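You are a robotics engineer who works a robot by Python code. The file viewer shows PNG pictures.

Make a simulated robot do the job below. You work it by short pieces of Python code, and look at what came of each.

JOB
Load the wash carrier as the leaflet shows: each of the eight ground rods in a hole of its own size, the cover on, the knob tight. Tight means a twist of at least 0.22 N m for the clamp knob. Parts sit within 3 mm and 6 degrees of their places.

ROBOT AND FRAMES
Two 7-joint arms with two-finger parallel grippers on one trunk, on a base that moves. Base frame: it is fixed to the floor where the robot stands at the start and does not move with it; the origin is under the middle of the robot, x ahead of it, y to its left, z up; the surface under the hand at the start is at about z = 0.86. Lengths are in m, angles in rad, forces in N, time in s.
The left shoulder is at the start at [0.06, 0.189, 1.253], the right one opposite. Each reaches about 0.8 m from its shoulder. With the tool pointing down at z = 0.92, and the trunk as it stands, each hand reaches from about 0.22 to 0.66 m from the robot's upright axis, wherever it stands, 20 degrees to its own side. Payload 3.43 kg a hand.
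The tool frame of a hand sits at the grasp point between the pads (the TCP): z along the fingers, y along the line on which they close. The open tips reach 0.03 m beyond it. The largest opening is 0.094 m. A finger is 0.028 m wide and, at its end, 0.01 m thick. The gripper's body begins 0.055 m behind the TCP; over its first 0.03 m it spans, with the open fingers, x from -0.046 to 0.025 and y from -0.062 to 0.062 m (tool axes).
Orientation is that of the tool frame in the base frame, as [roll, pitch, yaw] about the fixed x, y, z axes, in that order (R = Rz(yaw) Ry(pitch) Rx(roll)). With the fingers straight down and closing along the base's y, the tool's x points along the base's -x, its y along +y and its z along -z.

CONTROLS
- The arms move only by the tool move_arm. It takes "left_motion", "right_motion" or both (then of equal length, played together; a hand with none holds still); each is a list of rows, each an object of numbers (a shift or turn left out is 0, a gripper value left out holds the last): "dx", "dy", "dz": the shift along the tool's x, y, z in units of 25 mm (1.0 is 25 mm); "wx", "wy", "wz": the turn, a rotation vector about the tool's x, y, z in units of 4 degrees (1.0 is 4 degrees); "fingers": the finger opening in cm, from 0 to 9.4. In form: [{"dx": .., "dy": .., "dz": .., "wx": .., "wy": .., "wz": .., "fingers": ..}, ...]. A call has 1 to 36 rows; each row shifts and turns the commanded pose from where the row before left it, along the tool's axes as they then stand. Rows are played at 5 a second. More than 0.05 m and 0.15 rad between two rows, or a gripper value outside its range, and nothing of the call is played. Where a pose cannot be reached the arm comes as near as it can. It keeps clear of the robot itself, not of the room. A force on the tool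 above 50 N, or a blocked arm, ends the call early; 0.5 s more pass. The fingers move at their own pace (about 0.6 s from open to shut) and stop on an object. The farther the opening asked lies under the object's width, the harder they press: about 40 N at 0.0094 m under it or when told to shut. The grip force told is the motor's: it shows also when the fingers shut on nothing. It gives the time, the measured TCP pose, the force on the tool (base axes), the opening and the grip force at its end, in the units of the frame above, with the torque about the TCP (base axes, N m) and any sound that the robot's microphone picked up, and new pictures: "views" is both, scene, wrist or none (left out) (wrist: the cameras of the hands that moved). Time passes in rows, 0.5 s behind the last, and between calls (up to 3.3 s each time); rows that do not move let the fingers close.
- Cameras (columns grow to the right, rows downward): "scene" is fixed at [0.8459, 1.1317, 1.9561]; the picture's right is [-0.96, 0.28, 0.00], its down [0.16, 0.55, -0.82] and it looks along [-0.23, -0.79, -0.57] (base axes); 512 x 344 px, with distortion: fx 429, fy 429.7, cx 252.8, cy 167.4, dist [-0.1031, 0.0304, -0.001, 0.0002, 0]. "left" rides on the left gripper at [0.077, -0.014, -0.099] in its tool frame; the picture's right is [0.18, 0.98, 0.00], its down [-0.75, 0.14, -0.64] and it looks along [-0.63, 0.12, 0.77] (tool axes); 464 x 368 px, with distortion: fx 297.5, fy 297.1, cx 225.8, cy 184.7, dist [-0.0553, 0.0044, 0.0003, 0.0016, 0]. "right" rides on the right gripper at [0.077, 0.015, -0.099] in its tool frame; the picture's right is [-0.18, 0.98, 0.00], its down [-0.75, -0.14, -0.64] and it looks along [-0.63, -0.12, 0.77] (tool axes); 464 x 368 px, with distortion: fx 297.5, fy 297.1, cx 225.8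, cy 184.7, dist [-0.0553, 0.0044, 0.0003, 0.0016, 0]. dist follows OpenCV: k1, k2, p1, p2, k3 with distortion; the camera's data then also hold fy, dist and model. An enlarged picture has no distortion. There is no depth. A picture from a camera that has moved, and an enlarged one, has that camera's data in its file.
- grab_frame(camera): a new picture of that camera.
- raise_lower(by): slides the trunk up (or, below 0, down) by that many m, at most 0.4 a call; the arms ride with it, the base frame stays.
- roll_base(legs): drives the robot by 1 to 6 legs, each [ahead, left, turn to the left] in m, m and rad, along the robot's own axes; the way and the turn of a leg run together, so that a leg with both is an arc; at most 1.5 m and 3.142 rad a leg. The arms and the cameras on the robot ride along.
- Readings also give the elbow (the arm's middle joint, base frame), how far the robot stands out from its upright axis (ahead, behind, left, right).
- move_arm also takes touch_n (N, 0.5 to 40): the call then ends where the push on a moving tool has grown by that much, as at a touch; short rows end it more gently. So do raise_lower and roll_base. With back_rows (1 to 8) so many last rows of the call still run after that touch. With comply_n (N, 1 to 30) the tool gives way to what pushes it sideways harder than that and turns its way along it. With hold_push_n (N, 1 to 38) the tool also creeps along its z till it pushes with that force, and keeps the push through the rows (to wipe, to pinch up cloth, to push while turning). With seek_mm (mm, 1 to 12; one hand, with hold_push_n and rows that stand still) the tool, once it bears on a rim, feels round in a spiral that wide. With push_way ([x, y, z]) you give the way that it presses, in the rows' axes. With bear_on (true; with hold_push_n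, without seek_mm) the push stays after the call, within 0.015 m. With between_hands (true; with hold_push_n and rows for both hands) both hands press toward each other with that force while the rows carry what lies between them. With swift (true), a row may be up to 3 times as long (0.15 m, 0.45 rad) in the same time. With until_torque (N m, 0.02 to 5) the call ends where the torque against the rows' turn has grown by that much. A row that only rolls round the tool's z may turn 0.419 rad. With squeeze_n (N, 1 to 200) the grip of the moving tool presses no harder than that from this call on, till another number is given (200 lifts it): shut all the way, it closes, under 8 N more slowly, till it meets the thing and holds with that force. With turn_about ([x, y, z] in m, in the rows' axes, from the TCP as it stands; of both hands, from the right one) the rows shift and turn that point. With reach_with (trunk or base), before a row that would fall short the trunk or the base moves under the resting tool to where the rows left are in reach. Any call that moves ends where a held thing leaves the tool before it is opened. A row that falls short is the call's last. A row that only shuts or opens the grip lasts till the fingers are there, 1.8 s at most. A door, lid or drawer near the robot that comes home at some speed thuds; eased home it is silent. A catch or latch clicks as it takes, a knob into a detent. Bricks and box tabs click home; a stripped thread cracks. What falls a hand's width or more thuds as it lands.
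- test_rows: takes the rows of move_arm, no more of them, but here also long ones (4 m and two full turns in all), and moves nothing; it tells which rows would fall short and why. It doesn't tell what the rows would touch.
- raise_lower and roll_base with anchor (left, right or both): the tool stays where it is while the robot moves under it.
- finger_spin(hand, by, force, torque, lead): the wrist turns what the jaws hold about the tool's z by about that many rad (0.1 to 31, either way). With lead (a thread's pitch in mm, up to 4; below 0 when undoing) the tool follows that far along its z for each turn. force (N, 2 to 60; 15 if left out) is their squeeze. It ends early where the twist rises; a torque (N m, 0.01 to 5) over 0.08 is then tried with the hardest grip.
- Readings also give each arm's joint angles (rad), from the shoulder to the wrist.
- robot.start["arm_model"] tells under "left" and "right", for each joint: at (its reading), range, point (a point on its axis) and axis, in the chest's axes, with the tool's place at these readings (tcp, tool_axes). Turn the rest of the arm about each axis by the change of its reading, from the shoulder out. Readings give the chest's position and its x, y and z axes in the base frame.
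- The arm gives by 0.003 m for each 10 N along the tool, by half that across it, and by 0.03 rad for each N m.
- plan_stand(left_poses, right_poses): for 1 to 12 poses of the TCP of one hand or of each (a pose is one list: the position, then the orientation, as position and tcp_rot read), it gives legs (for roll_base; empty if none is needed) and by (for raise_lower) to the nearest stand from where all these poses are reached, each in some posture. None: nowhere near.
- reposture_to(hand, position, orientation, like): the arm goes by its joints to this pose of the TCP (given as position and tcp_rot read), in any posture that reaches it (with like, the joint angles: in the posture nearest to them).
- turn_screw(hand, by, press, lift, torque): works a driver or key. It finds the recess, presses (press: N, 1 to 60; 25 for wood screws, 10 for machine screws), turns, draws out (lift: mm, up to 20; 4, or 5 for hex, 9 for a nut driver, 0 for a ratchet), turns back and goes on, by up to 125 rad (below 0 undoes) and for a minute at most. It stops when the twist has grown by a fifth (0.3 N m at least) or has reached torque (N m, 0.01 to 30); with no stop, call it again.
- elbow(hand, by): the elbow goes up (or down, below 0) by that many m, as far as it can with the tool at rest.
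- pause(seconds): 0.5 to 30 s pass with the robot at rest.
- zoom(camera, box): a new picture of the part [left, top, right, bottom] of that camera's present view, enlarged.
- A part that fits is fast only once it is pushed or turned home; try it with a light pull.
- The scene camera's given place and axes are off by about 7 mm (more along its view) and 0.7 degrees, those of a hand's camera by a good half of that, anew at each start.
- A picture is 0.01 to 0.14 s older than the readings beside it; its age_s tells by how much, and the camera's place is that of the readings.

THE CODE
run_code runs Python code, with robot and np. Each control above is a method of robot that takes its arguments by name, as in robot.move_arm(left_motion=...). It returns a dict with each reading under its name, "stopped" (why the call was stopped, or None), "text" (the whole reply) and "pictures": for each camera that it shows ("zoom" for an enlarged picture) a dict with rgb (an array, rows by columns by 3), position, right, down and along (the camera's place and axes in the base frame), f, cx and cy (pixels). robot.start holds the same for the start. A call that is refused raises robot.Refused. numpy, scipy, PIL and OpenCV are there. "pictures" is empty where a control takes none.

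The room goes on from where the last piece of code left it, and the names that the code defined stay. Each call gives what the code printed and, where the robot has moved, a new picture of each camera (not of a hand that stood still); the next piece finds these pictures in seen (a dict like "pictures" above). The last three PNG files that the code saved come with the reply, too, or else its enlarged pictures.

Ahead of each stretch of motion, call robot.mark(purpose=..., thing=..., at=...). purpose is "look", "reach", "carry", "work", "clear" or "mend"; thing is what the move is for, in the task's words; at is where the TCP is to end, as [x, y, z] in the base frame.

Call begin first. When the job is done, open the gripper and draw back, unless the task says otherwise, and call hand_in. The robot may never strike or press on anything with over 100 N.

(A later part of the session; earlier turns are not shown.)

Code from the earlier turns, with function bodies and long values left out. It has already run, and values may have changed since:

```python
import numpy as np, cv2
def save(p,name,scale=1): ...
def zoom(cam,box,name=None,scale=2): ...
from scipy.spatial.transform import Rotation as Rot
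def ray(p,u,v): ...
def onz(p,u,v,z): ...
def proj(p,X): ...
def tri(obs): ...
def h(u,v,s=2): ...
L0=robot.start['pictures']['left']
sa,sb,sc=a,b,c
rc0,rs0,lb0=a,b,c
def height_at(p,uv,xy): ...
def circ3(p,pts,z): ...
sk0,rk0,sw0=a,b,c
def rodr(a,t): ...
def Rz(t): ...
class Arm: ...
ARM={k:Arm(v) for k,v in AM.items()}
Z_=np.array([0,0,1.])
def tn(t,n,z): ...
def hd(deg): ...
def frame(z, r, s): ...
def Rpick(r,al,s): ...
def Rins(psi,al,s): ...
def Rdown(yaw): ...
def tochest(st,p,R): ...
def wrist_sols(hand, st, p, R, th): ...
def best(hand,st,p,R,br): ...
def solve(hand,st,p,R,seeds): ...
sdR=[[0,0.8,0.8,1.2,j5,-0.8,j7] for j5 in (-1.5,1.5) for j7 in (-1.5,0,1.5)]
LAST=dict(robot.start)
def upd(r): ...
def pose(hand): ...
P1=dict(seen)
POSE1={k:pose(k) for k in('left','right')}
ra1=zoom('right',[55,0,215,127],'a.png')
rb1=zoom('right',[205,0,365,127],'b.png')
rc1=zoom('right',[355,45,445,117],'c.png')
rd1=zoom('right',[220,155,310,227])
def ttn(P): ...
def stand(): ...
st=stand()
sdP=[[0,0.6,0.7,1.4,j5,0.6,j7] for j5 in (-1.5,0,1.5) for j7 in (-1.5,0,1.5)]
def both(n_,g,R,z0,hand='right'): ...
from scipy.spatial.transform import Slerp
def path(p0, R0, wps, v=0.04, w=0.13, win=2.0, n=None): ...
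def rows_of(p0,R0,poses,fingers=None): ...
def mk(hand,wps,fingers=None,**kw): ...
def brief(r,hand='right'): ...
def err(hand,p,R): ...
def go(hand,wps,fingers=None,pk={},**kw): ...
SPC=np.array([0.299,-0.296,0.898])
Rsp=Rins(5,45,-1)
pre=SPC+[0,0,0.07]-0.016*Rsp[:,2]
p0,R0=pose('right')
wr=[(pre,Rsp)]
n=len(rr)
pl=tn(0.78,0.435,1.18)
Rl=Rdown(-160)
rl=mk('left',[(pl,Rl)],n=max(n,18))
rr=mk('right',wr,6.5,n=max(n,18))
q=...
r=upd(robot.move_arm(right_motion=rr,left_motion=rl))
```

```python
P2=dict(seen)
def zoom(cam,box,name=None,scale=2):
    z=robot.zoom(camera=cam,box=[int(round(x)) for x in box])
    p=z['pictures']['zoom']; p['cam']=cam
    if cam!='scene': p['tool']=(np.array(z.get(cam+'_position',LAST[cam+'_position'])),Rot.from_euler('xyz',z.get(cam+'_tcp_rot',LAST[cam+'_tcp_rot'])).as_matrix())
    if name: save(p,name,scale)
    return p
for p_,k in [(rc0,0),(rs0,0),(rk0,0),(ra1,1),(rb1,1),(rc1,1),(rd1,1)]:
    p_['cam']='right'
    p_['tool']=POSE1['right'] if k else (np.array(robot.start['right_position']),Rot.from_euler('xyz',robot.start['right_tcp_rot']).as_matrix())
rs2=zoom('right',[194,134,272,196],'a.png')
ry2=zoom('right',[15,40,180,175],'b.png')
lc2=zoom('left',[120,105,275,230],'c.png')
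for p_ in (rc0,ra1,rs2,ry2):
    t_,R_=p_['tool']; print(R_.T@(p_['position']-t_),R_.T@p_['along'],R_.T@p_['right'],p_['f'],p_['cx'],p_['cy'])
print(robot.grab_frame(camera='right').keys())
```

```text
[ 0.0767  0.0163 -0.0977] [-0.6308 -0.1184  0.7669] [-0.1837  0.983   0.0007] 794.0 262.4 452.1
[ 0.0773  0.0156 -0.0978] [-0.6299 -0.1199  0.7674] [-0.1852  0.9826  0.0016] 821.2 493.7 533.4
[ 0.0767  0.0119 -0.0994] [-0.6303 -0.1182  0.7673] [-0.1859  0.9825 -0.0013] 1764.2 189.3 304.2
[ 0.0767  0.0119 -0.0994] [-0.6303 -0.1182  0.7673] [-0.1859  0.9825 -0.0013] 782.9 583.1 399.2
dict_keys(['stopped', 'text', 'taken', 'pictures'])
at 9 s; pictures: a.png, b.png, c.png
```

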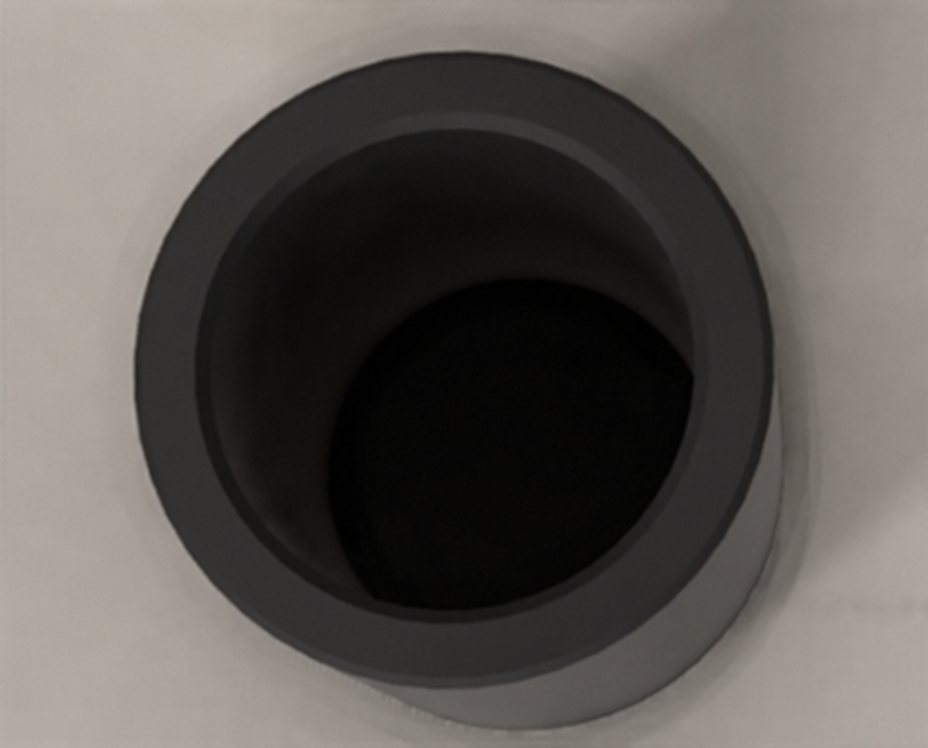

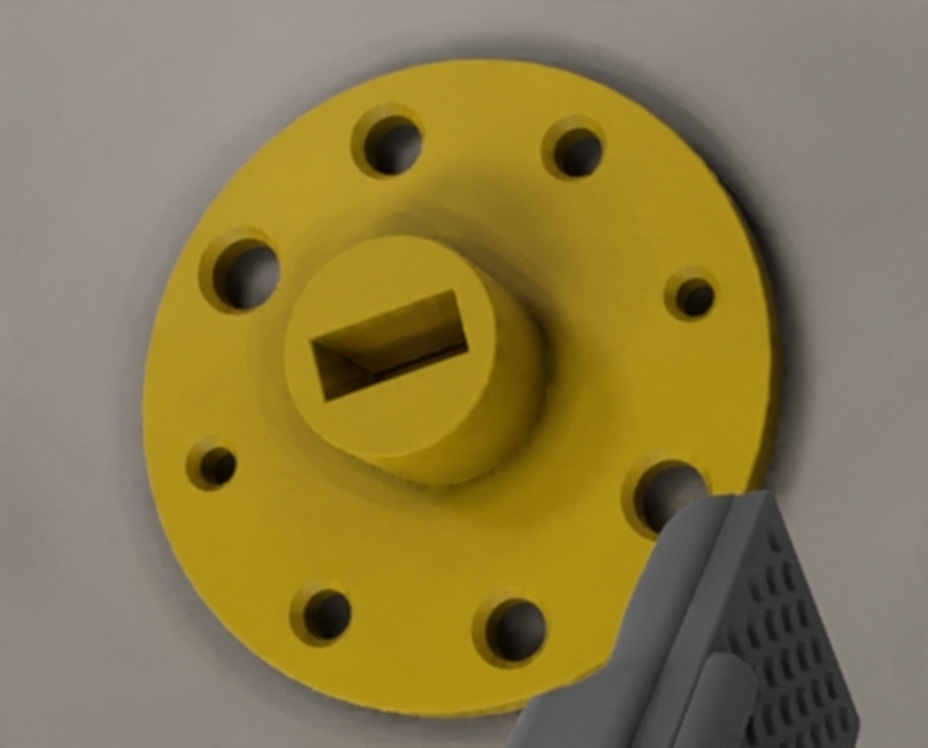

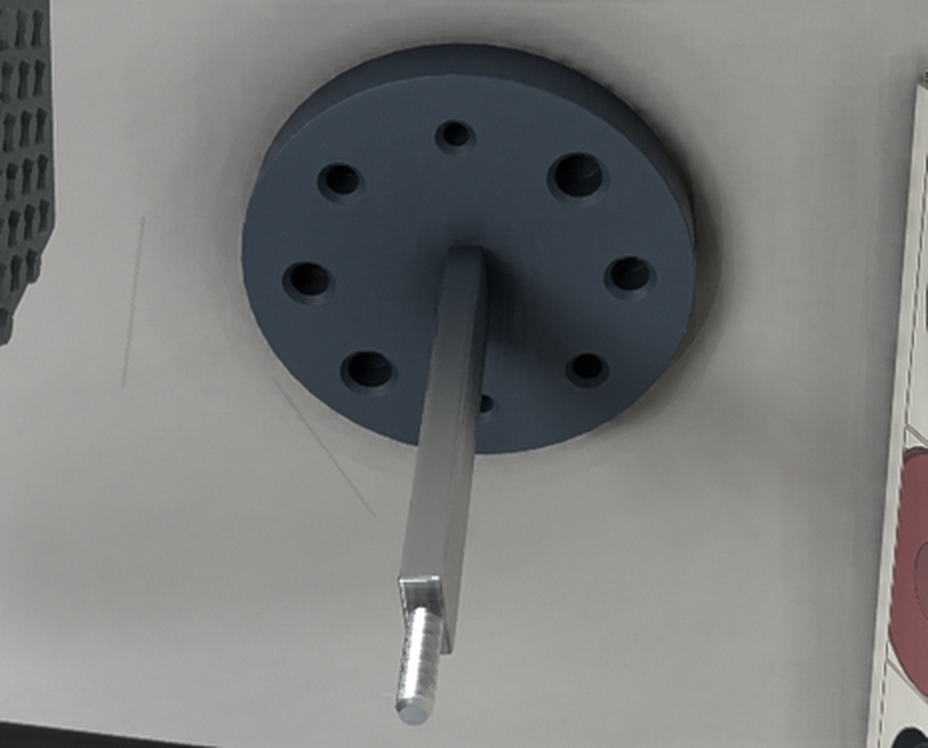

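```python
print(P2['right']['position'],rs2['position'],P2['left']['position'],lc2['position'])
print(LAST['right_position'],LAST['right_tcp_rot'],LAST['left_position'],LAST['left_tcp_rot'])
r=upd(robot.pause(seconds=0.5)); print(r['text'])
for cam in('right','left'):
    p_=robot.grab_frame(camera=cam)['pictures'][cam]; t_,R_=pose(cam)
    print(p_['position'],R_.T@(p_['position']-t_),R_.T@p_['along'],R_.T@p_['right'])
for p_,t in ((L0,(np.array(robot.start['left_position']),Rot.from_euler('xyz',robot.start['left_tcp_rot']).as_matrix())),(P1['left'],POSE1['left'])):
    t_,R_=t; print(R_.T@(p_['position']-t_),R_.T@p_['along'],R_.T@p_['right'])
```

```text
[ 0.2722 -0.3105  1.1033] [ 0.2722 -0.3105  1.1033] [0.9584 0.1002 1.2812] [0.9584 0.1002 1.2812]
[0.2868, -0.2968, 0.9788] [-3.137, -0.783, 0.088] [0.8899, 0.0607, 1.1821] [3.139, 0.002, 0.347]
time_s: 9.5
left_position: [0.89, 0.0604, 1.1821]
left_tcp_rot: [3.141, 0.002, 0.347]
left_contact_force: [0.1, -0.2, -0.2]
left_mean force: [0.25, 0.39, 0.09]
left_wrist_torque: [0.03, -0.05, -0.02]
left_finger_gap: 0.0941
left_grip_force: 0.1
left_joint angles: [0.456, 0.459, 0.255, 1.63, 0.003, 0.796, -2.391]
left_elbow: [0.6891, 0.1466, 1.5531]
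right_position: [0.2869, -0.297, 0.9787]
right_tcp_rot: [-3.137, -0.783, 0.088]
right_contact_force: [0.1, 0.3, 0.2]
right_mean force: [-0.06, 0.41, -0.1]
right_wrist_torque: [-0.01, 0.01, -0.01]
right_finger_gap: 0.065
right_grip_force: 0.1
right_joint angles: [0.974, 0.719, 0.871, 1.548, 1.213, 0.785, 0.007]
right_elbow: [0.1498, -0.2744, 1.3925]
trunk travel left (down, up): [-0.885, 0.105]
robot x, y, heading: [0.3271, 0.1467, -0.859]
stands out: [0.501, 0.234, 0.474, 0.499]
chest position: [0.3245, 0.1467, 1.3123]
chest axes: [[0.6531, -0.7573, -0.0013], [0.7573, 0.6531, 0.0003], [0.0006, -0.0012, 1.0]]
[ 0.2723 -0.3107  1.1032] [ 0.0767  0.0119 -0.0994] [-0.6303 -0.1184  0.7674] [-0.1857  0.9826 -0.001 ]
[0.9585 0.0999 1.2811] [ 0.0777 -0.0138 -0.0992] [-0.6307  0.1199  0.7666] [ 0.1858  0.9827 -0.0009]
[ 0.077  -0.0142 -0.1   ] [-0.63    0.1195  0.7674] [ 0.1856  0.9826 -0.0007]
[ 0.0772 -0.0138 -0.0996] [-0.6324  0.1166  0.7658] [0.183  0.9832 0.0014]
at 10 s; pictures: scene
```

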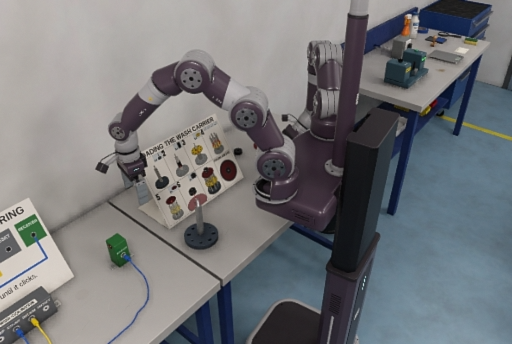

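```python
def nominal(cam):
    sg=1 if cam=='right' else -1
    c=np.array([0.077,0.0145*sg,-0.099]); al_=np.array([-0.6304,-0.1188*sg,0.7671]); rt=np.array([-0.1852*sg,0.9827,0.0])
    al_/=np.linalg.norm(al_); rt-=(rt@al_)*al_; rt/=np.linalg.norm(rt)
    return c,np.c_[rt,np.cross(al_,rt),al_]
def camR(p): return Rot.from_matrix(np.c_[p['right'],p['down'],p['along']]).as_matrix()
def tool_from_cam(p,cam):
    c,C=nominal(cam); R=camR(p)@C.T; return np.array(p['position'])-R@c,R
CH=[]
def fkpose(hand,rd=None):
    rd=rd or LAST
    p,R=ARM[hand].fk(np.array(rd[hand+'_joint angles'])); Rb=Rz(-0.8591)
    return Rb@p+np.array([0.3262,0.1466,rd['chest position'][2]]),Rb@R
def cmp_(n_,a_,b_): print(n_,((a_[0]-b_[0])*1e3).round(2),np.degrees(Rot.from_matrix(a_[1]@b_[1].T).as_rotvec()).round(2))
CMD={'right':(pre.copy(),Rsp.copy()),'left':(pl.copy(),Rl.copy())}
for hand,p_ in(('right',rs2),('left',lc2)):
    cmp_('read',pose(hand),CMD[hand]); cmp_('cam',tool_from_cam(p_,hand),CMD[hand]); cmp_('fk',fkpose(hand),CMD[hand])
def withpose(p,t,R,cal=None):
    c,C=cal or nominal(p['cam']); q=dict(p); W=R@C
    q['position']=t+R@c; q['right'],q['down'],q['along']=W.T; return q
top=[h(*q) for q in [(135,370),(460,50),(774,355),(450,688),(230,598),(235,143),(685,140)]]
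inn=[h(*q) for q in [(210,370),(460,128),(693,370),(450,608)]]
for nm,p_ in(('given',rs2),('cmd',withpose(rs2,*CMD['right']))):
    print(nm,circ3(p_,top,0.91),circ3(p_,inn,0.909))
yh=[h(*q) for q in [(387,140),(574,147),(690,293),(666,499),(510,628),(321,613),(211,464),(239,270)]]
for nm,p_ in(('given',ry2),('cmd',withpose(ry2,*CMD['right']))):
    c_=circ3(p_,yh,0.866); print(nm,c_,[round(np.degrees(np.arctan2(*(onz(p_,*q,0.866)[:2]-c_[0])[::-1])),1) for q in yh])
    for z in(0.882,0.885): print(z,circ3(p_,[h(*q) for q in [(285,355),(395,236),(496,335),(385,457)]],z))
    q=[onz(p_,*h(*uv),0.883) for uv in [(310,340),(455,290),(469,350),(325,403)]];print(np.mean(q,0),np.linalg.norm(q[0]-q[1]),np.linalg.norm(q[1]-q[2]),np.degrees(np.arctan2(*(q[0]+q[3]-q[1]-q[2])[[1,0]])))
lh=[h(*q) for q in [(455,136),(341,182),(308,283),(369,372),(587,370),(630,276),(578,178)]]
c_=circ3(lc2,lh,0.878);print(c_,[round(np.degrees(np.arctan2(*(onz(lc2,*q,0.878)[:2]-c_[0])[::-1])),1) for q in lh])
print(height_at(lc2,h(414,712),c_[0]),height_at(lc2,h(426,614),c_[0]))
```

```text
read [-0.83 -0.01 -0.61] [0.17 0.15 0.23]
cam [-1.66  2.64 -0.46] [0.15 0.15 0.14]
fk [1.54 1.35 0.22] [0.01 0.11 0.18]
read [-1.07  0.29  2.1 ] [-0.07  0.1  -0.12]
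cam [-0.27 -0.04  2.4 ] [-0.16  0.08 -0.08]
fk [2.13 1.39 3.27] [-0.23 -0.03  0.03]
given (array([ 0.3017, -0.2898]), np.float64(0.017876034744224428), np.float64(9.072656364624357e-05)) (array([ 0.3019, -0.2896]), np.float64(0.013550721970999734), np.float64(3.06780693190116e-05))
cmd (array([ 0.3037, -0.2926]), np.float64(0.01792361225859436), np.float64(9.174624985273591e-05)) (array([ 0.3038, -0.2924]), np.float64(0.013586338898425681), np.float64(2.6101544911011007e-05))
given (array([ 0.3689, -0.1611]), np.float64(0.04441046060661456), np.float64(0.0003866330474238677)) [np.float64(14.1), np.float64(-31.2), np.float64(-75.9), np.float64(-121.5), np.float64(-165.7), np.float64(149.0), np.float64(104.0), np.float64(59.2)]
0.882 (array([ 0.3687, -0.1616]), np.float64(0.0178515715917014), np.float64(4.8148747965551936e-05))
0.885 (array([ 0.3674, -0.1636]), np.float64(0.017609571073062043), np.float64(4.749603109379871e-05))
[ 0.3683 -0.1622  0.883 ] 0.025226475112876606 0.010097440522698417 103.82112701450886
cmd (array([ 0.3713, -0.1641]), np.float64(0.04446230051613782), np.float64(0.00036984253026266234)) [np.float64(14.0), np.float64(-31.2), np.float64(-76.0), np.float64(-121.6), np.float64(-165.8), np.float64(149.0), np.float64(104.0), np.float64(59.1)]
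0.882 (array([ 0.3711, -0.1644]), np.float64(0.01787357134187299), np.float64(2.2796157810651974e-05))
0.885 (array([ 0.3698, -0.1664]), np.float64(0.017631780101416136), np.float64(2.2487774493363394e-05))
[ 0.3707 -0.1651  0.883 ] 0.02522414228960472 0.010126189837472531 103.78408485485893
(array([0.7049, 0.0023]), np.float64(0.04408270495358944), np.float64(0.00025017313710027494)) [np.float64(31.8), np.float64(76.7), np.float64(122.1), np.float64(166.5), np.float64(-103.6), np.float64(-58.0), np.float64(-13.3)]
[0.7049 0.0024 1.0369] [0.7048 0.0025 1.0084]
at 10 s; pictures: none, as the robot has not moved
```

```python
fa2=zoom('right',[110,115,190,195],'a.png')
fb2=zoom('right',[270,90,350,170],'b.png')
fc2=zoom('right',[70,80,400,270],'c.png')
print(fa2['rgb'].shape)
```

```text
(374, 464, 3)
at 10 s; pictures: a.png, b.png, c.png
```

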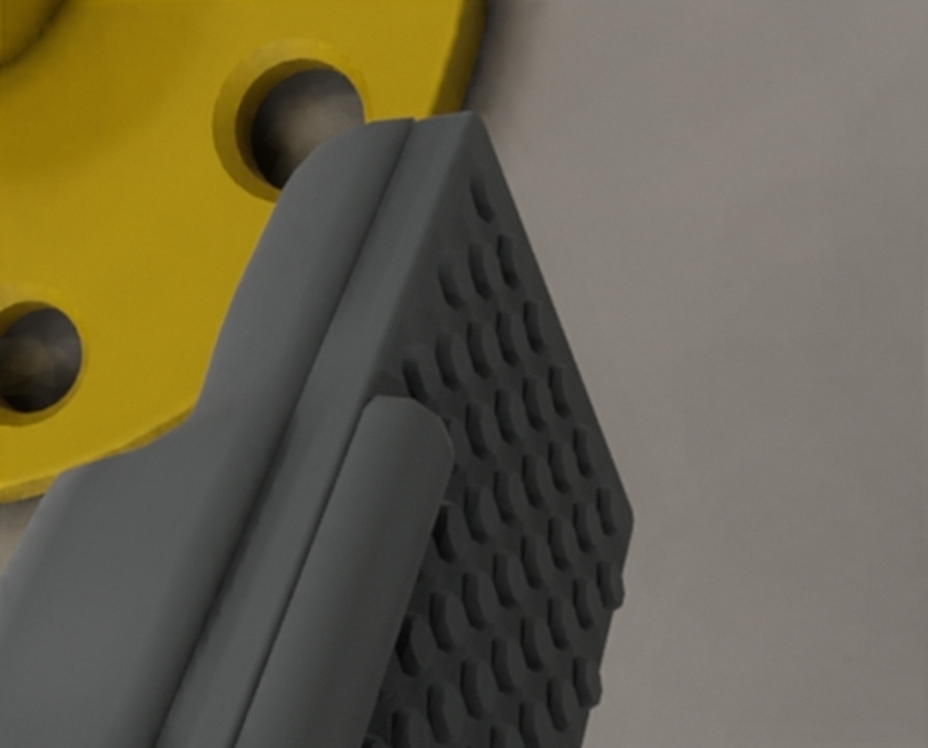

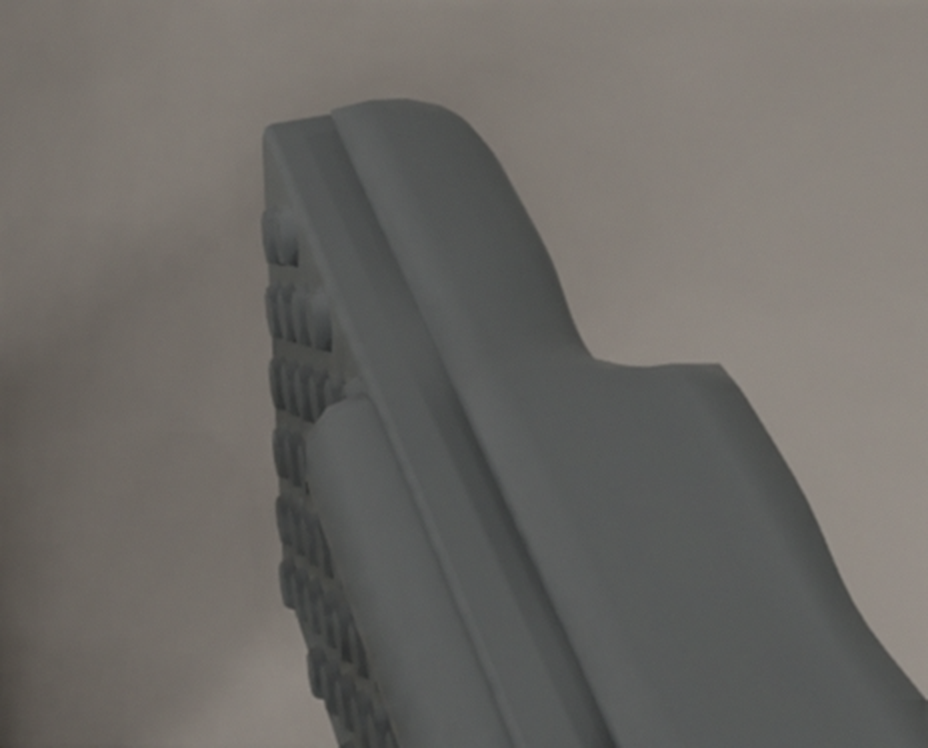

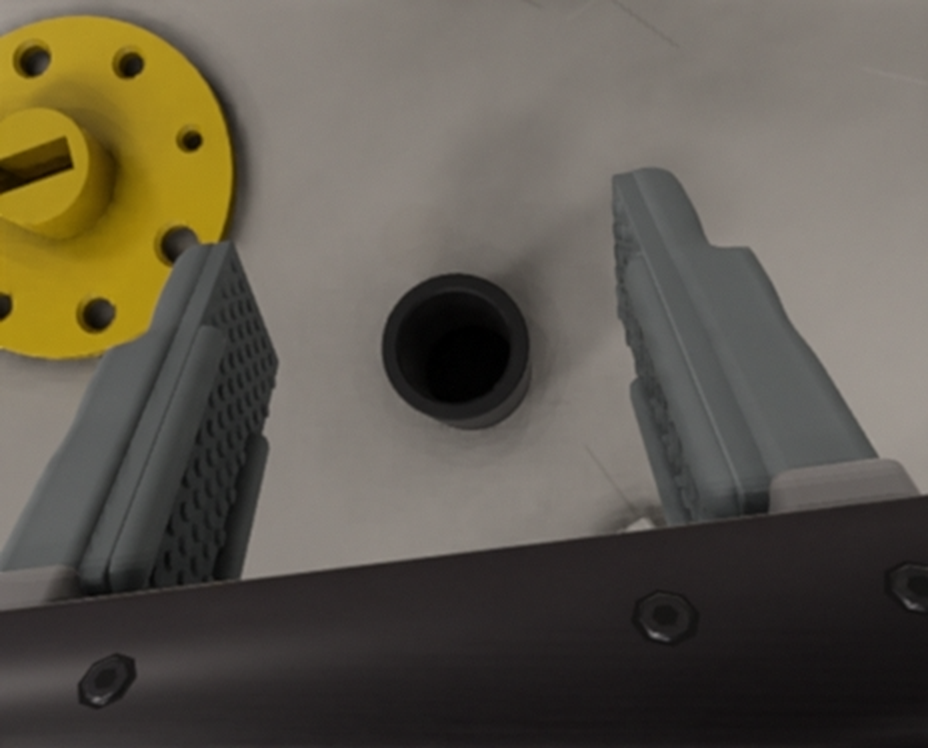

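```python
def intool(p,cal=None): return withpose(p,np.zeros(3),np.eye(3),cal)
def onplane(p,uv,nrm,d0):
    o,d=ray(p,*uv); nrm=np.array(nrm,float); return o+d*(d0-o@nrm)/(d@nrm)
A_=intool(fa2);B_=intool(fb2);C_=intool(fc2)
for n_,p_,uv in [('L tip +x',A_,(476,110)),('L tip -x',A_,(634,520)),('L rib start',A_,(378,396)),('L rib -x start',C_,(260,436))]:
    print(n_,onplane(p_,h(*uv),[0,1,0],-0.0325))
for n_,p_,uv in [('R tip +x',B_,(266,125)),('R rib start',B_,(368,396))]:
    print(n_,onplane(p_,h(*uv),[0,1,0],0.0325))
# symmetric pairs: points differ along y only
def pair(pa,ua,pb,ub,gap):
    o,d1=ray(pa,*h(*ua)); _,d2=ray(pb,*h(*ub)); k=np.linalg.lstsq(np.c_[-d1,d2],[0,gap,0],rcond=None)[0]
    return o+k[0]*d1,o+k[1]*d2
print(pair(A_,(476,110),B_,(266,125),0.065)); print(pair(A_,(414,119),B_,(331,114),0.065+0.007)); print(pair(A_,(378,396),B_,(368,396),0.065))
print(pair(A_,(476,110),B_,(266,125),0.0665))
for n_,p_,uv in [('R outer tip',B_,(480,135)),('R step in',B_,(593,358)),('R step out',B_,(720,364)),('R 2',B_,(855,605)),('R blk',C_,(770,482)),('R blk out',C_,(895,462))]:
    print(n_,onplane(p_,h(*uv),[1,0,0],0.013))
D_=intool(rb1); print('tip at 94',onplane(D_,h(656,579),[0,1,0],0.047),onplane(D_,h(656,579),[1,0,0],0.013), tri([(D_,*h(656,579))]*1+[(dict(B_,position=B_['position']+[0,0.01455,0]),*h(266,125))]))
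```

```text
L tip +x [ 0.0169 -0.0325  0.0248]
L tip -x [-0.0092 -0.0325  0.0243]
L rib start [ 0.0159 -0.0325  0.0008]
L rib -x start [-0.0088 -0.0325  0.0032]
R tip +x [0.0132 0.0325 0.0319]
R rib start [0.013  0.0325 0.005 ]
(array([ 0.0159, -0.0332,  0.0267]), array([0.0158, 0.0318, 0.0266]))
(array([ 0.0156, -0.0369,  0.0277]), array([0.0153, 0.0351, 0.0276]))
(array([ 0.0152, -0.033 ,  0.002 ]), array([0.015 , 0.032 , 0.0018]))
(array([ 0.0145, -0.0343,  0.0296]), array([0.0144, 0.0322, 0.0295]))
R outer tip [0.013  0.0422 0.0273]
R step in [0.013  0.0421 0.0052]
R step out [0.013  0.0468 0.0031]
R 2 [ 0.013   0.0466 -0.0148]
R blk [ 0.013   0.0363 -0.0412]
R blk out [ 0.013   0.0485 -0.0407]
tip at 94 [0.0133 0.047  0.0317] [0.013  0.0471 0.0323] (array([0.0132, 0.0471, 0.0319]), [array([-0.02, -0.19]), array([0.03, 0.3 ])])
at 10 s; pictures: none, as the robot has not moved
```

```python
def rmix(Ra,Rb,k): return Rot.from_rotvec(k*Rot.from_matrix(Rb@Ra.T).as_rotvec()).as_matrix()@Ra
def fused(hand):
    pic=robot.grab_frame(camera=hand)['pictures'][hand]
    a_=pose(hand); b_=tool_from_cam(pic,hand)
    return (a_[0]+b_[0])/2,rmix(a_[1],b_[1],0.5)
EST={}
for hand in('left','right'):
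    f=fused(hand); EST[hand]=(CMD[hand][0]+0.7*(f[0]-CMD[hand][0]),rmix(CMD[hand][1],f[1],0.7))
def mk(hand,wps,fingers=None,**kw):
    p0,R0=EST[hand]; return rows_of(p0,R0,path(p0,R0,wps,**kw),fingers)
def apply_rows(p,R,rows):
    for w in rows:
        p=p+R@np.array([w.get(k,0) for k in('dx','dy','dz')])*0.025
        R=R@Rot.from_rotvec(np.radians(4*np.array([w.get(k,0) for k in('wx','wy','wz')]))).as_matrix()
    return p,R
HIST=[]
def run(hand,rows,K=None,**kw):
    p0,R0=EST[hand]; pp,RR=apply_rows(p0,R0,rows)
    r=upd(robot.move_arm(**{hand+'_motion':rows},**kw)); brief(r,hand)
    f=fused(hand)
    if K is None:
        L=np.linalg.norm(pp-p0)+0.2*Rot.from_matrix(R0.T@RR).magnitude()
        K=1.0 if (r['stopped'] or 'hold_push_n' in kw or 'comply_n' in kw) else min(0.75,0.15+3*L)
    cmp_('   meas-pred',f,(pp,RR))
    EST[hand]=(pp+K*(f[0]-pp),rmix(RR,f[1],K)); HIST.append((hand,rows,(pp,RR),f,r['stopped']))
    return r
def go(hand,wps,fingers=None,pk={},post=[],K=None,**kw):
    return run(hand,mk(hand,wps,fingers,**pk)+post,K=K,**kw)
def brief(r,hand='right'):
    print('t',r['time_s'],'stop:',r['stopped'],'| pos',r[hand+'_position'],'F',r.get(hand+'_mean force',r[hand+'_contact_force']),'Tq',r[hand+'_wrist_torque'],'gap',r[hand+'_finger_gap'],'grip',r[hand+'_grip_force'],'q',np.degrees(r[hand+'_joint angles']).round().astype(int).tolist(),'chest z',r['chest position'][2])
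    ex=[l for l in r['text'].split('\n') if not l.startswith(('time_s','left_','right_','trunk travel','robot x','stands out','chest ','left joints allow','right joints allow'))]
    if ex: print('   ',ex)
def zoom(cam,box,name=None,scale=2):
    z=robot.zoom(camera=cam,box=[int(round(x)) for x in box])
    p=z['pictures']['zoom']; p['cam']=cam
    if cam!='scene': p['tool']=EST[cam]
    if name: save(p,name,scale)
    return p
for p_ in (rs2,ry2,fa2,fb2,fc2): p_['tool']=EST['right']
lc2['tool']=EST['left']
SPC=np.array([0.3025,-0.2930,0.898])
robot.mark(purpose='reach',thing='spacer sleeve',at=[float(x) for x in SPC-0.017*Rsp[:,2]])
r=go('right',[(SPC-0.017*Rsp[:,2],Rsp)],fingers=5.0,pk=dict(v=0.018),post=[{'fingers':0}])
a=zoom('right',[150,70,330,215],'a.png')
```

```text
t 11.9 stop: None | pos [0.2899, -0.2949, 0.9124] F [-1.5, -0.4, 2.8] Tq [0.04, -0.03, -0.02] gap 0.0347 grip 40.2 q [56, 55, 51, 77, 73, 45, -4] chest z 1.3123
   meas-pred [-0.3  -0.36  1.89] [-0.09 -0.27 -0.16]
at 12 s; pictures: scene, right, a.png
```

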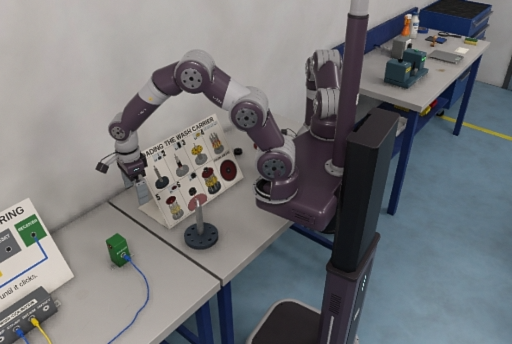

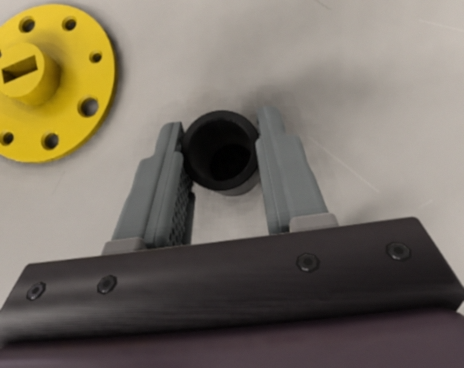

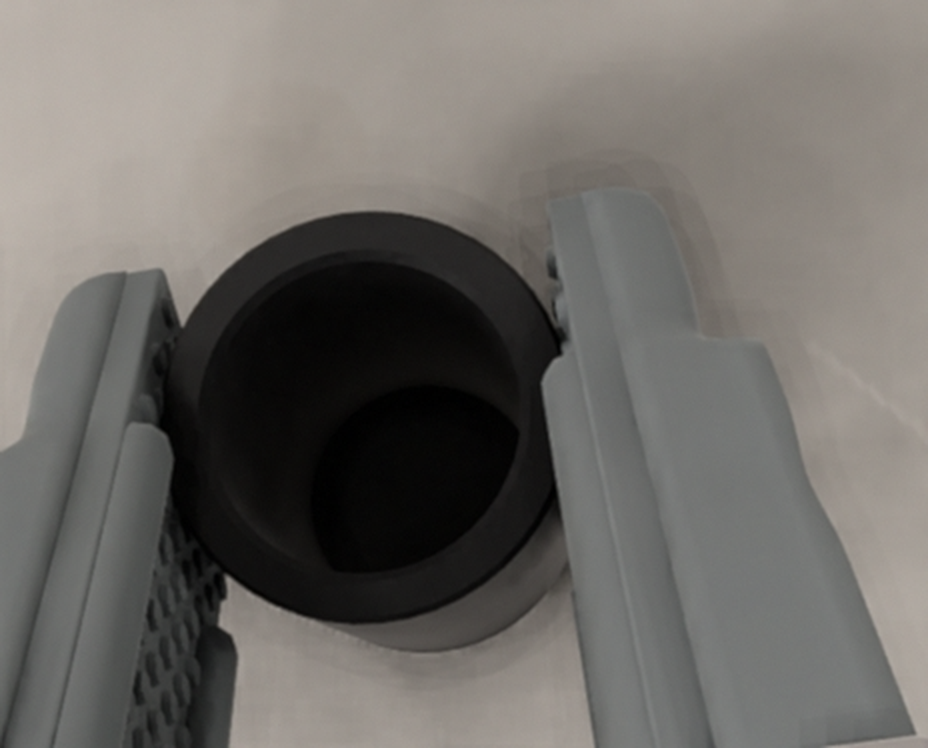

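```python
rs3=a; ry3=zoom('right',[0,0,140,170])
top3=[h(*q) for q in [(375,211),(230,265),(510,272),(380,622),(250,597),(500,555)]]
q_=withpose(rs3,*EST['right'])
for z in (0.908,0.91,0.912): print(z,circ3(q_,top3,z))
cs=circ3(q_,top3,0.91)[0]
pT,RT=EST['right']
sp_tool=RT.T@(np.r_[cs,0.86]-pT); sp_ax=RT.T@Z_; print(sp_tool,sp_ax)
sp_tool[1]=0
CAR=np.array([0.7045,0.0015,0.878])
def place_pose(X,R,off): return (np.array(X)-R@off,R)
Rpl=Rz(np.radians(33))@RT
w_=[(pT+[0.005,0.005,0.07],RT,0.8),(np.array([0.47,-0.165,1.10]),Rz(np.radians(14))@RT),place_pose([CAR[0]-0.01,CAR[1]-0.007,1.056],Rpl,sp_tool),place_pose([CAR[0],CAR[1],1.047],Rpl,sp_tool)+(0.4,)]
rows=mk('right',w_); print(len(rows),robot.test_rows(right_motion=rows)['text'])
robot.mark(purpose='carry',thing='spacer sleeve',at=[float(x) for x in place_pose(CAR,Rpl,sp_tool)[0]])
r=run('right',rows)
a=zoom('right',[170,100,290,200],'a.png')
b=zoom('left',[120,120,275,245],'b.png')
c=zoom('scene',[160,170,245,227],'c.png')
```

```text
0.908 (array([ 0.3028, -0.2912]), np.float64(0.01788533101393712), np.float64(0.00037609405833829643))
0.91 (array([ 0.3024, -0.2914]), np.float64(0.01760396957504392), np.float64(0.00037017756927241324))
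0.912 (array([ 0.3019, -0.2917]), np.float64(0.01732260813614778), np.float64(0.00036426108020450737))
[-0.0273 -0.0017  0.0444] [ 0.7083  0.0007 -0.7059]
18 every row is in reach
t 16.4 stop: None | pos [0.6955, -0.0078, 1.0965] F [-0.4, -0.5, -0.1] Tq [0.0, 0.0, -0.01] gap 0.0346 grip 40.0 q [-37, 27, 41, 90, 107, 34, 30] chest z 1.3131
   meas-pred [ 0.65 -1.18 -1.92] [-0.23  0.06 -0.3 ]
at 16 s; pictures: scene, right, a.png, b.png, c.png
```

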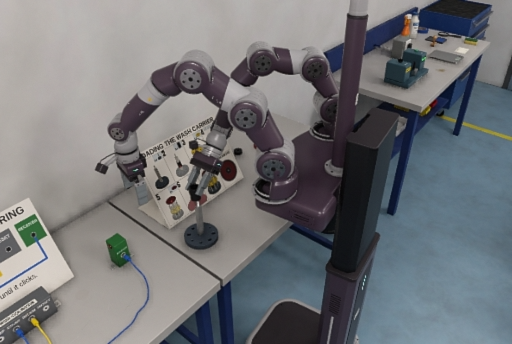

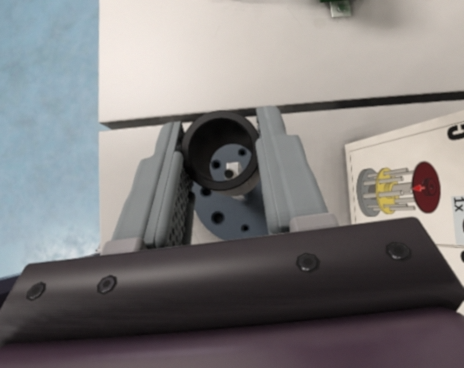

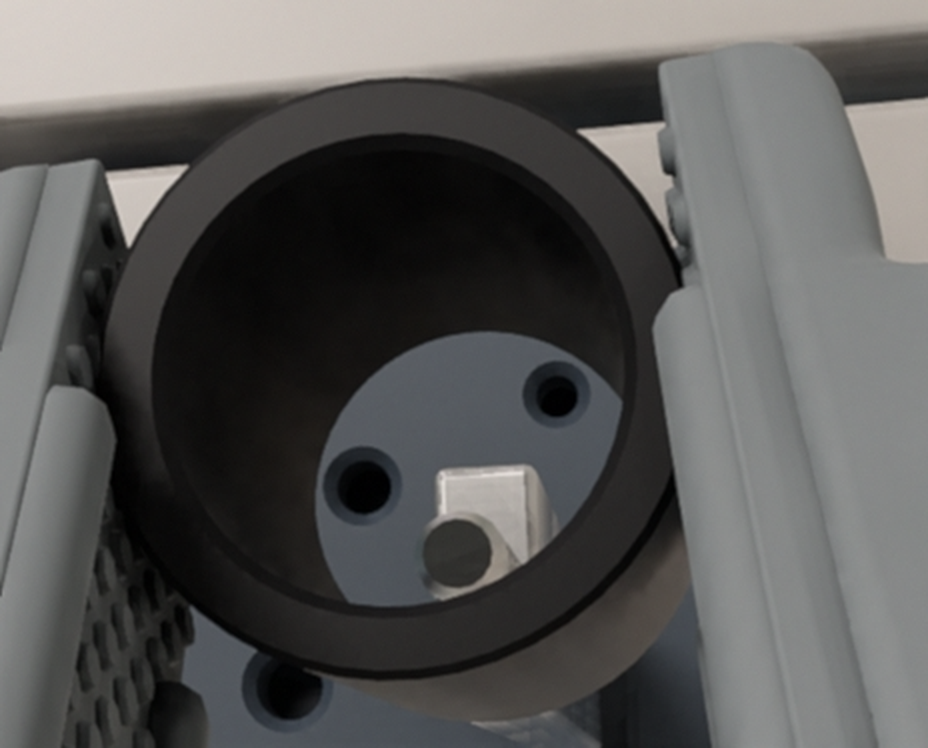

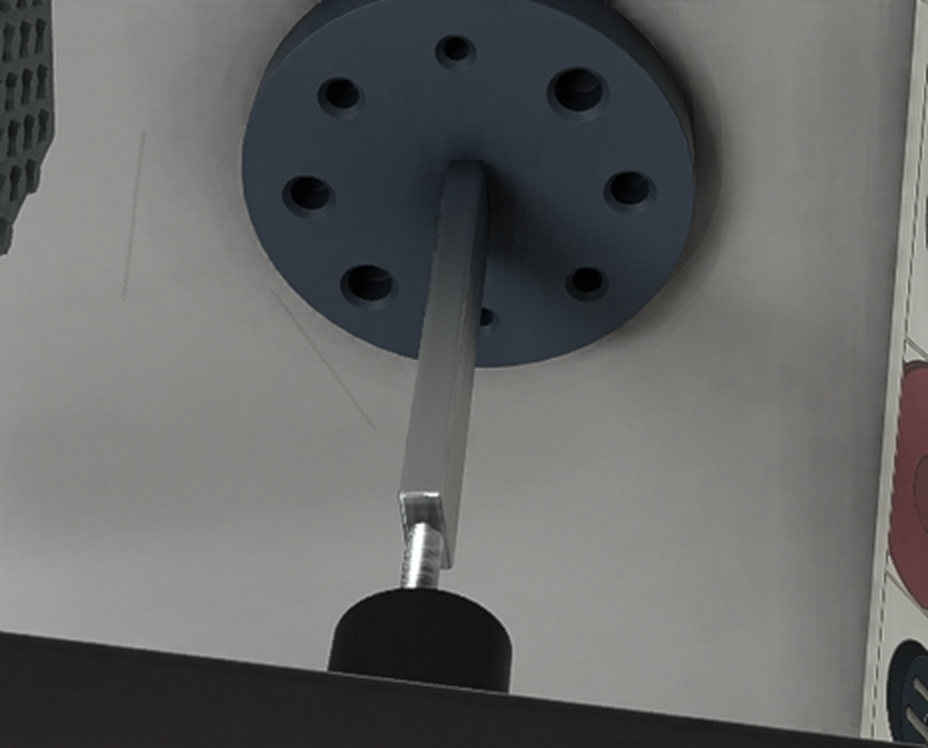

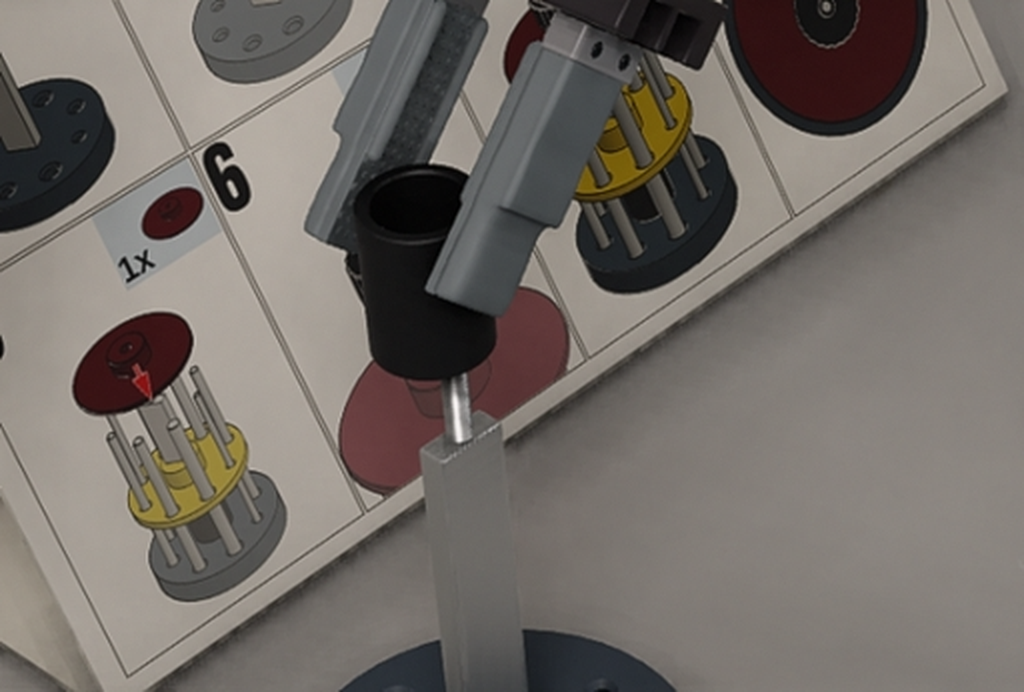

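```python
r4,l4,s4=a,b,c
q_=withpose(r4,*EST['right'])
zb=(EST['right'][0]+EST['right'][1]@sp_tool)[2]; print('pred bottom',EST['right'][0]+EST['right'][1]@sp_tool)
for z in (zb,zb+0.002):
    print('bottom inner',z,circ3(q_,[h(*q) for q in [(316,505),(345,402),(410,347),(490,331),(560,351),(620,400),(338,590)]],z+0.001))
print('top inner',circ3(q_,[h(*q) for q in [(152,375),(400,133),(636,350),(400,615),(225,210),(565,195)]],zb+0.05))
print('top outer',circ3(q_,[h(*q) for q in [(400,77),(400,680),(180,178),(600,142),(200,600),(610,585)]],zb+0.0495))
print('stud top',onz(q_,*h(457,552),1.037),'bar far edge',onz(q_,*h(437,467),1.0084),onz(q_,*h(532,465),1.0084))
for ang,uv in [(31.8,(556,395)),(76.8,(362,486)),(121.8,(287,688))]:
    P=onz(q_,*h(*uv),0.878); print(ang,P,P-0.044*hd(ang))
print('left: bottom outer',circ3(l4,[h(*q) for q in [(335,630),(365,598),(415,587),(470,600),(508,640)]],zb))
print('scene: bottom outer',circ3(s4,[h(*q) for q in [(371,345),(390,371),(430,380),(470,368),(494,340)]],zb))
print('scene stud',onz(sa,*h(454,61),1.037),onz(s4,*h(463,437),1.0084))
```

```text
pred bottom [0.705  0.0004 1.0455]
bottom inner 1.0455279226367378 (array([0.704 , 0.0013]), np.float64(0.013509091768654951), np.float64(0.00018793539435379807))
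bottom inner 1.0475279226367378 (array([0.7039, 0.001 ]), np.float64(0.013354018179013596), np.float64(0.00018577804606818328))
top inner (array([0.7044, 0.0014]), np.float64(0.014196521200163608), np.float64(0.00010727719068609996))
top outer (array([0.7046, 0.0012]), np.float64(0.017724138021569157), np.float64(0.00021479820163864197))
stud top [0.6997 0.0023 1.037 ] bar far edge [0.7072 0.0128 1.0084] [0.7119 0.0047 1.0084]
31.8 [0.7357 0.0268 0.878 ] [0.6983 0.0036 0.878 ]
76.8 [0.7082 0.0465 0.878 ] [0.6981 0.0037 0.878 ]
121.8 [0.6745 0.0408 0.878 ] [0.6977 0.0034 0.878 ]
left: bottom outer (array([0.7094, 0.0031]), np.float64(0.017473148217857608), np.float64(5.6067682371690325e-05))
scene: bottom outer (array([ 0.7111, -0.0008]), np.float64(0.017170489193689773), np.float64(0.000279788416619485))
scene stud [ 0.7062 -0.0008  1.037 ] [ 0.7051 -0.0013  1.0084]
at 16 s; pictures: none, as the robot has not moved
```

```python
pT,RT=EST['right']
d=np.array([-0.0046,0.0005,0])
r=go('right',[(pT+d+[0,0,-0.015],RT),(pT+d+[0,0,-0.055],RT)],pk=dict(v=0.005,win=1),touch_n=6)
a=zoom('right',[170,100,290,200],'a.png')
b=zoom('left',[120,120,275,245],'b.png')
c=zoom('scene',[160,170,245,227],'c.png')
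```

```text
t 19.4 stop: None | pos [0.6887, -0.0059, 1.0416] F [0.4, 1.6, -0.2] Tq [0.01, 0.0, -0.02] gap 0.0346 grip 40.0 q [-37, 34, 47, 83, 114, 36, 21] chest z 1.3131
   meas-pred [-1.1   0.91  0.79] [ 0.02  0.05 -0.07]
at 19 s; pictures: scene, right, a.png, b.png, c.png
```

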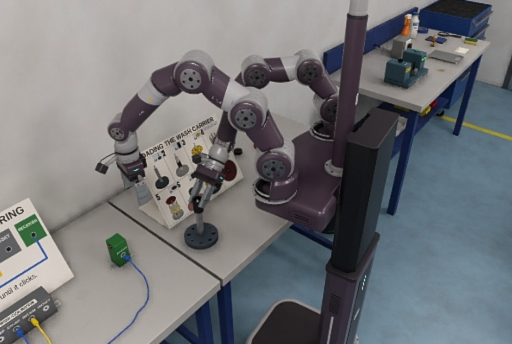

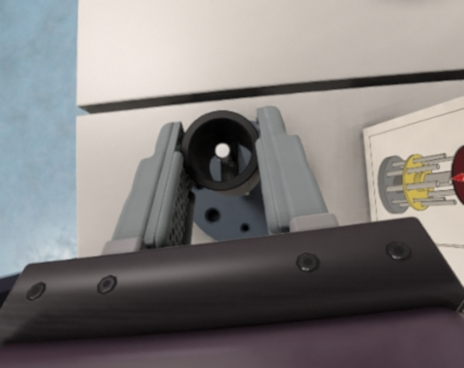

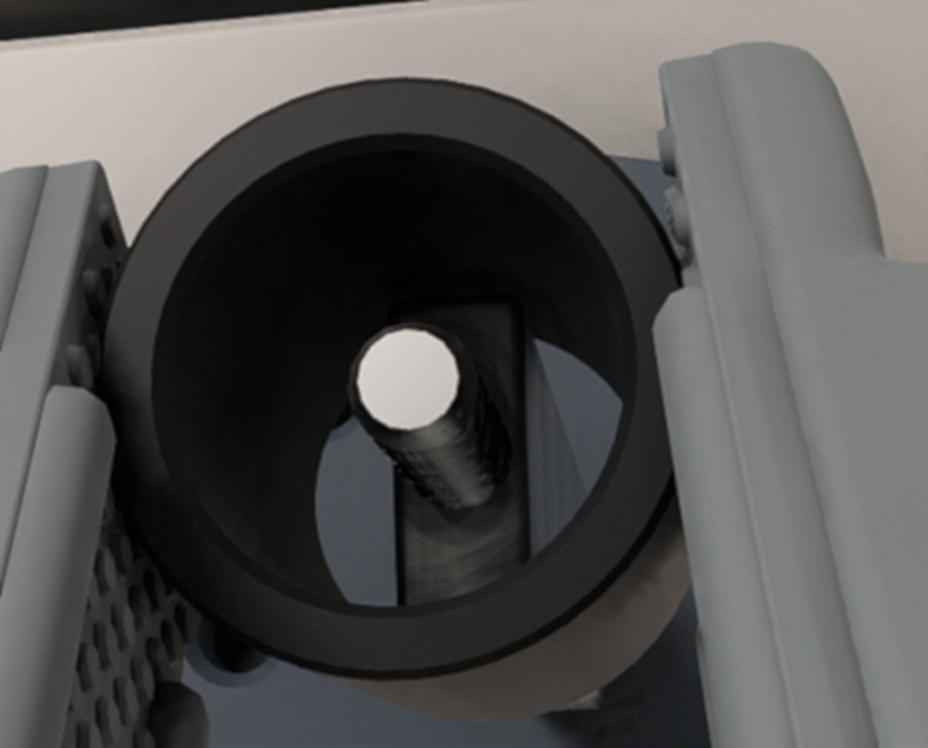

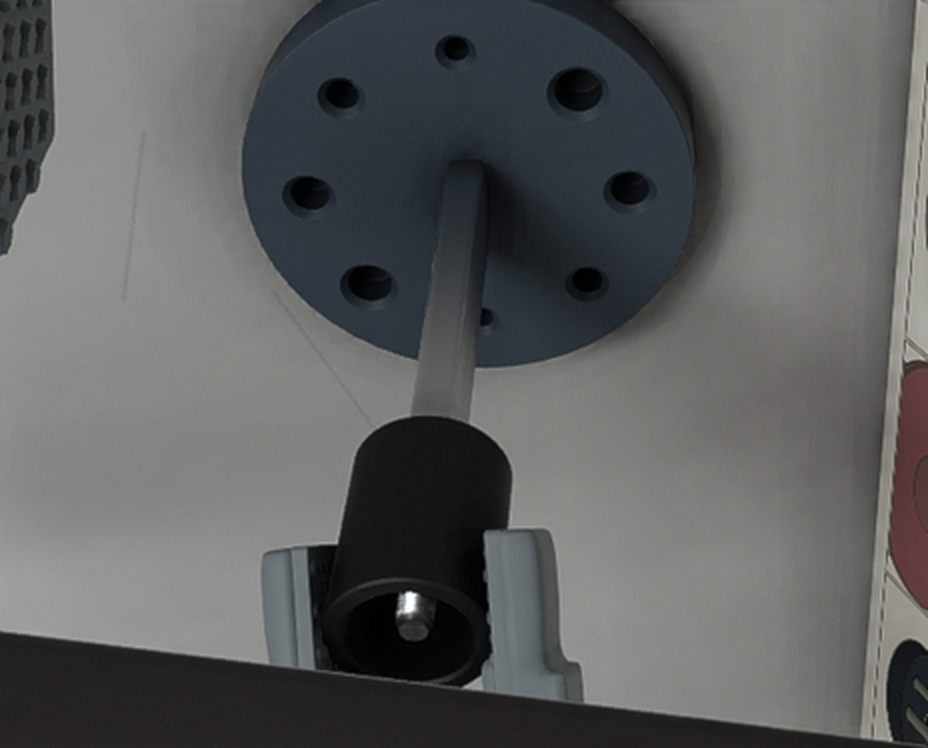

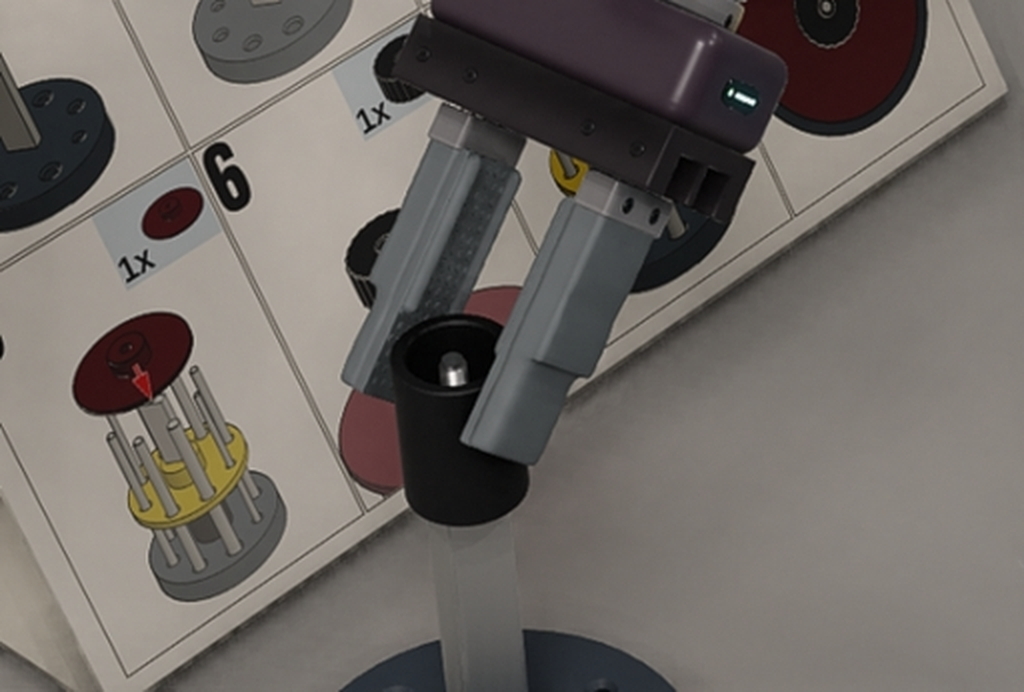

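```python
r5,l5,s5=a,b,c
pT,RT=EST['right']
r=go('right',[(pT+[0,0,-0.116],RT)],pk=dict(v=0.005,win=1),touch_n=6)
a=zoom('right',[120,60,340,240],'a.png')
b=zoom('left',[120,105,275,230],'b.png')
c=zoom('scene',[160,170,280,250],'c.png')
print(EST['right'][0]+EST['right'][1]@sp_tool)
```

```text
t 25.1 stop: stopped in row 25 (right hand): the force on the tool changed by as much as was asked; the commanded pose now lies on the row's line, as far along as the tool got | pos [0.6904, -0.0054, 0.9318] F [-0.5, -0.4, 1.2] Tq [0.01, -0.03, -0.02] gap 0.0346 grip 39.6 q [-37, 54, 49, 65, 120, 39, 14] chest z 1.313
    ["stopped in row 25 (right hand): the force on the tool changed by as much as was asked; the commanded pose now lies on the row's line, as far along as the tool got"]
   meas-pred [0.93 1.02 5.69] [ 0.01  0.07 -0.06]
[0.7009 0.0022 0.8804]
at 25 s; pictures: scene, right, a.png, b.png, c.png
```

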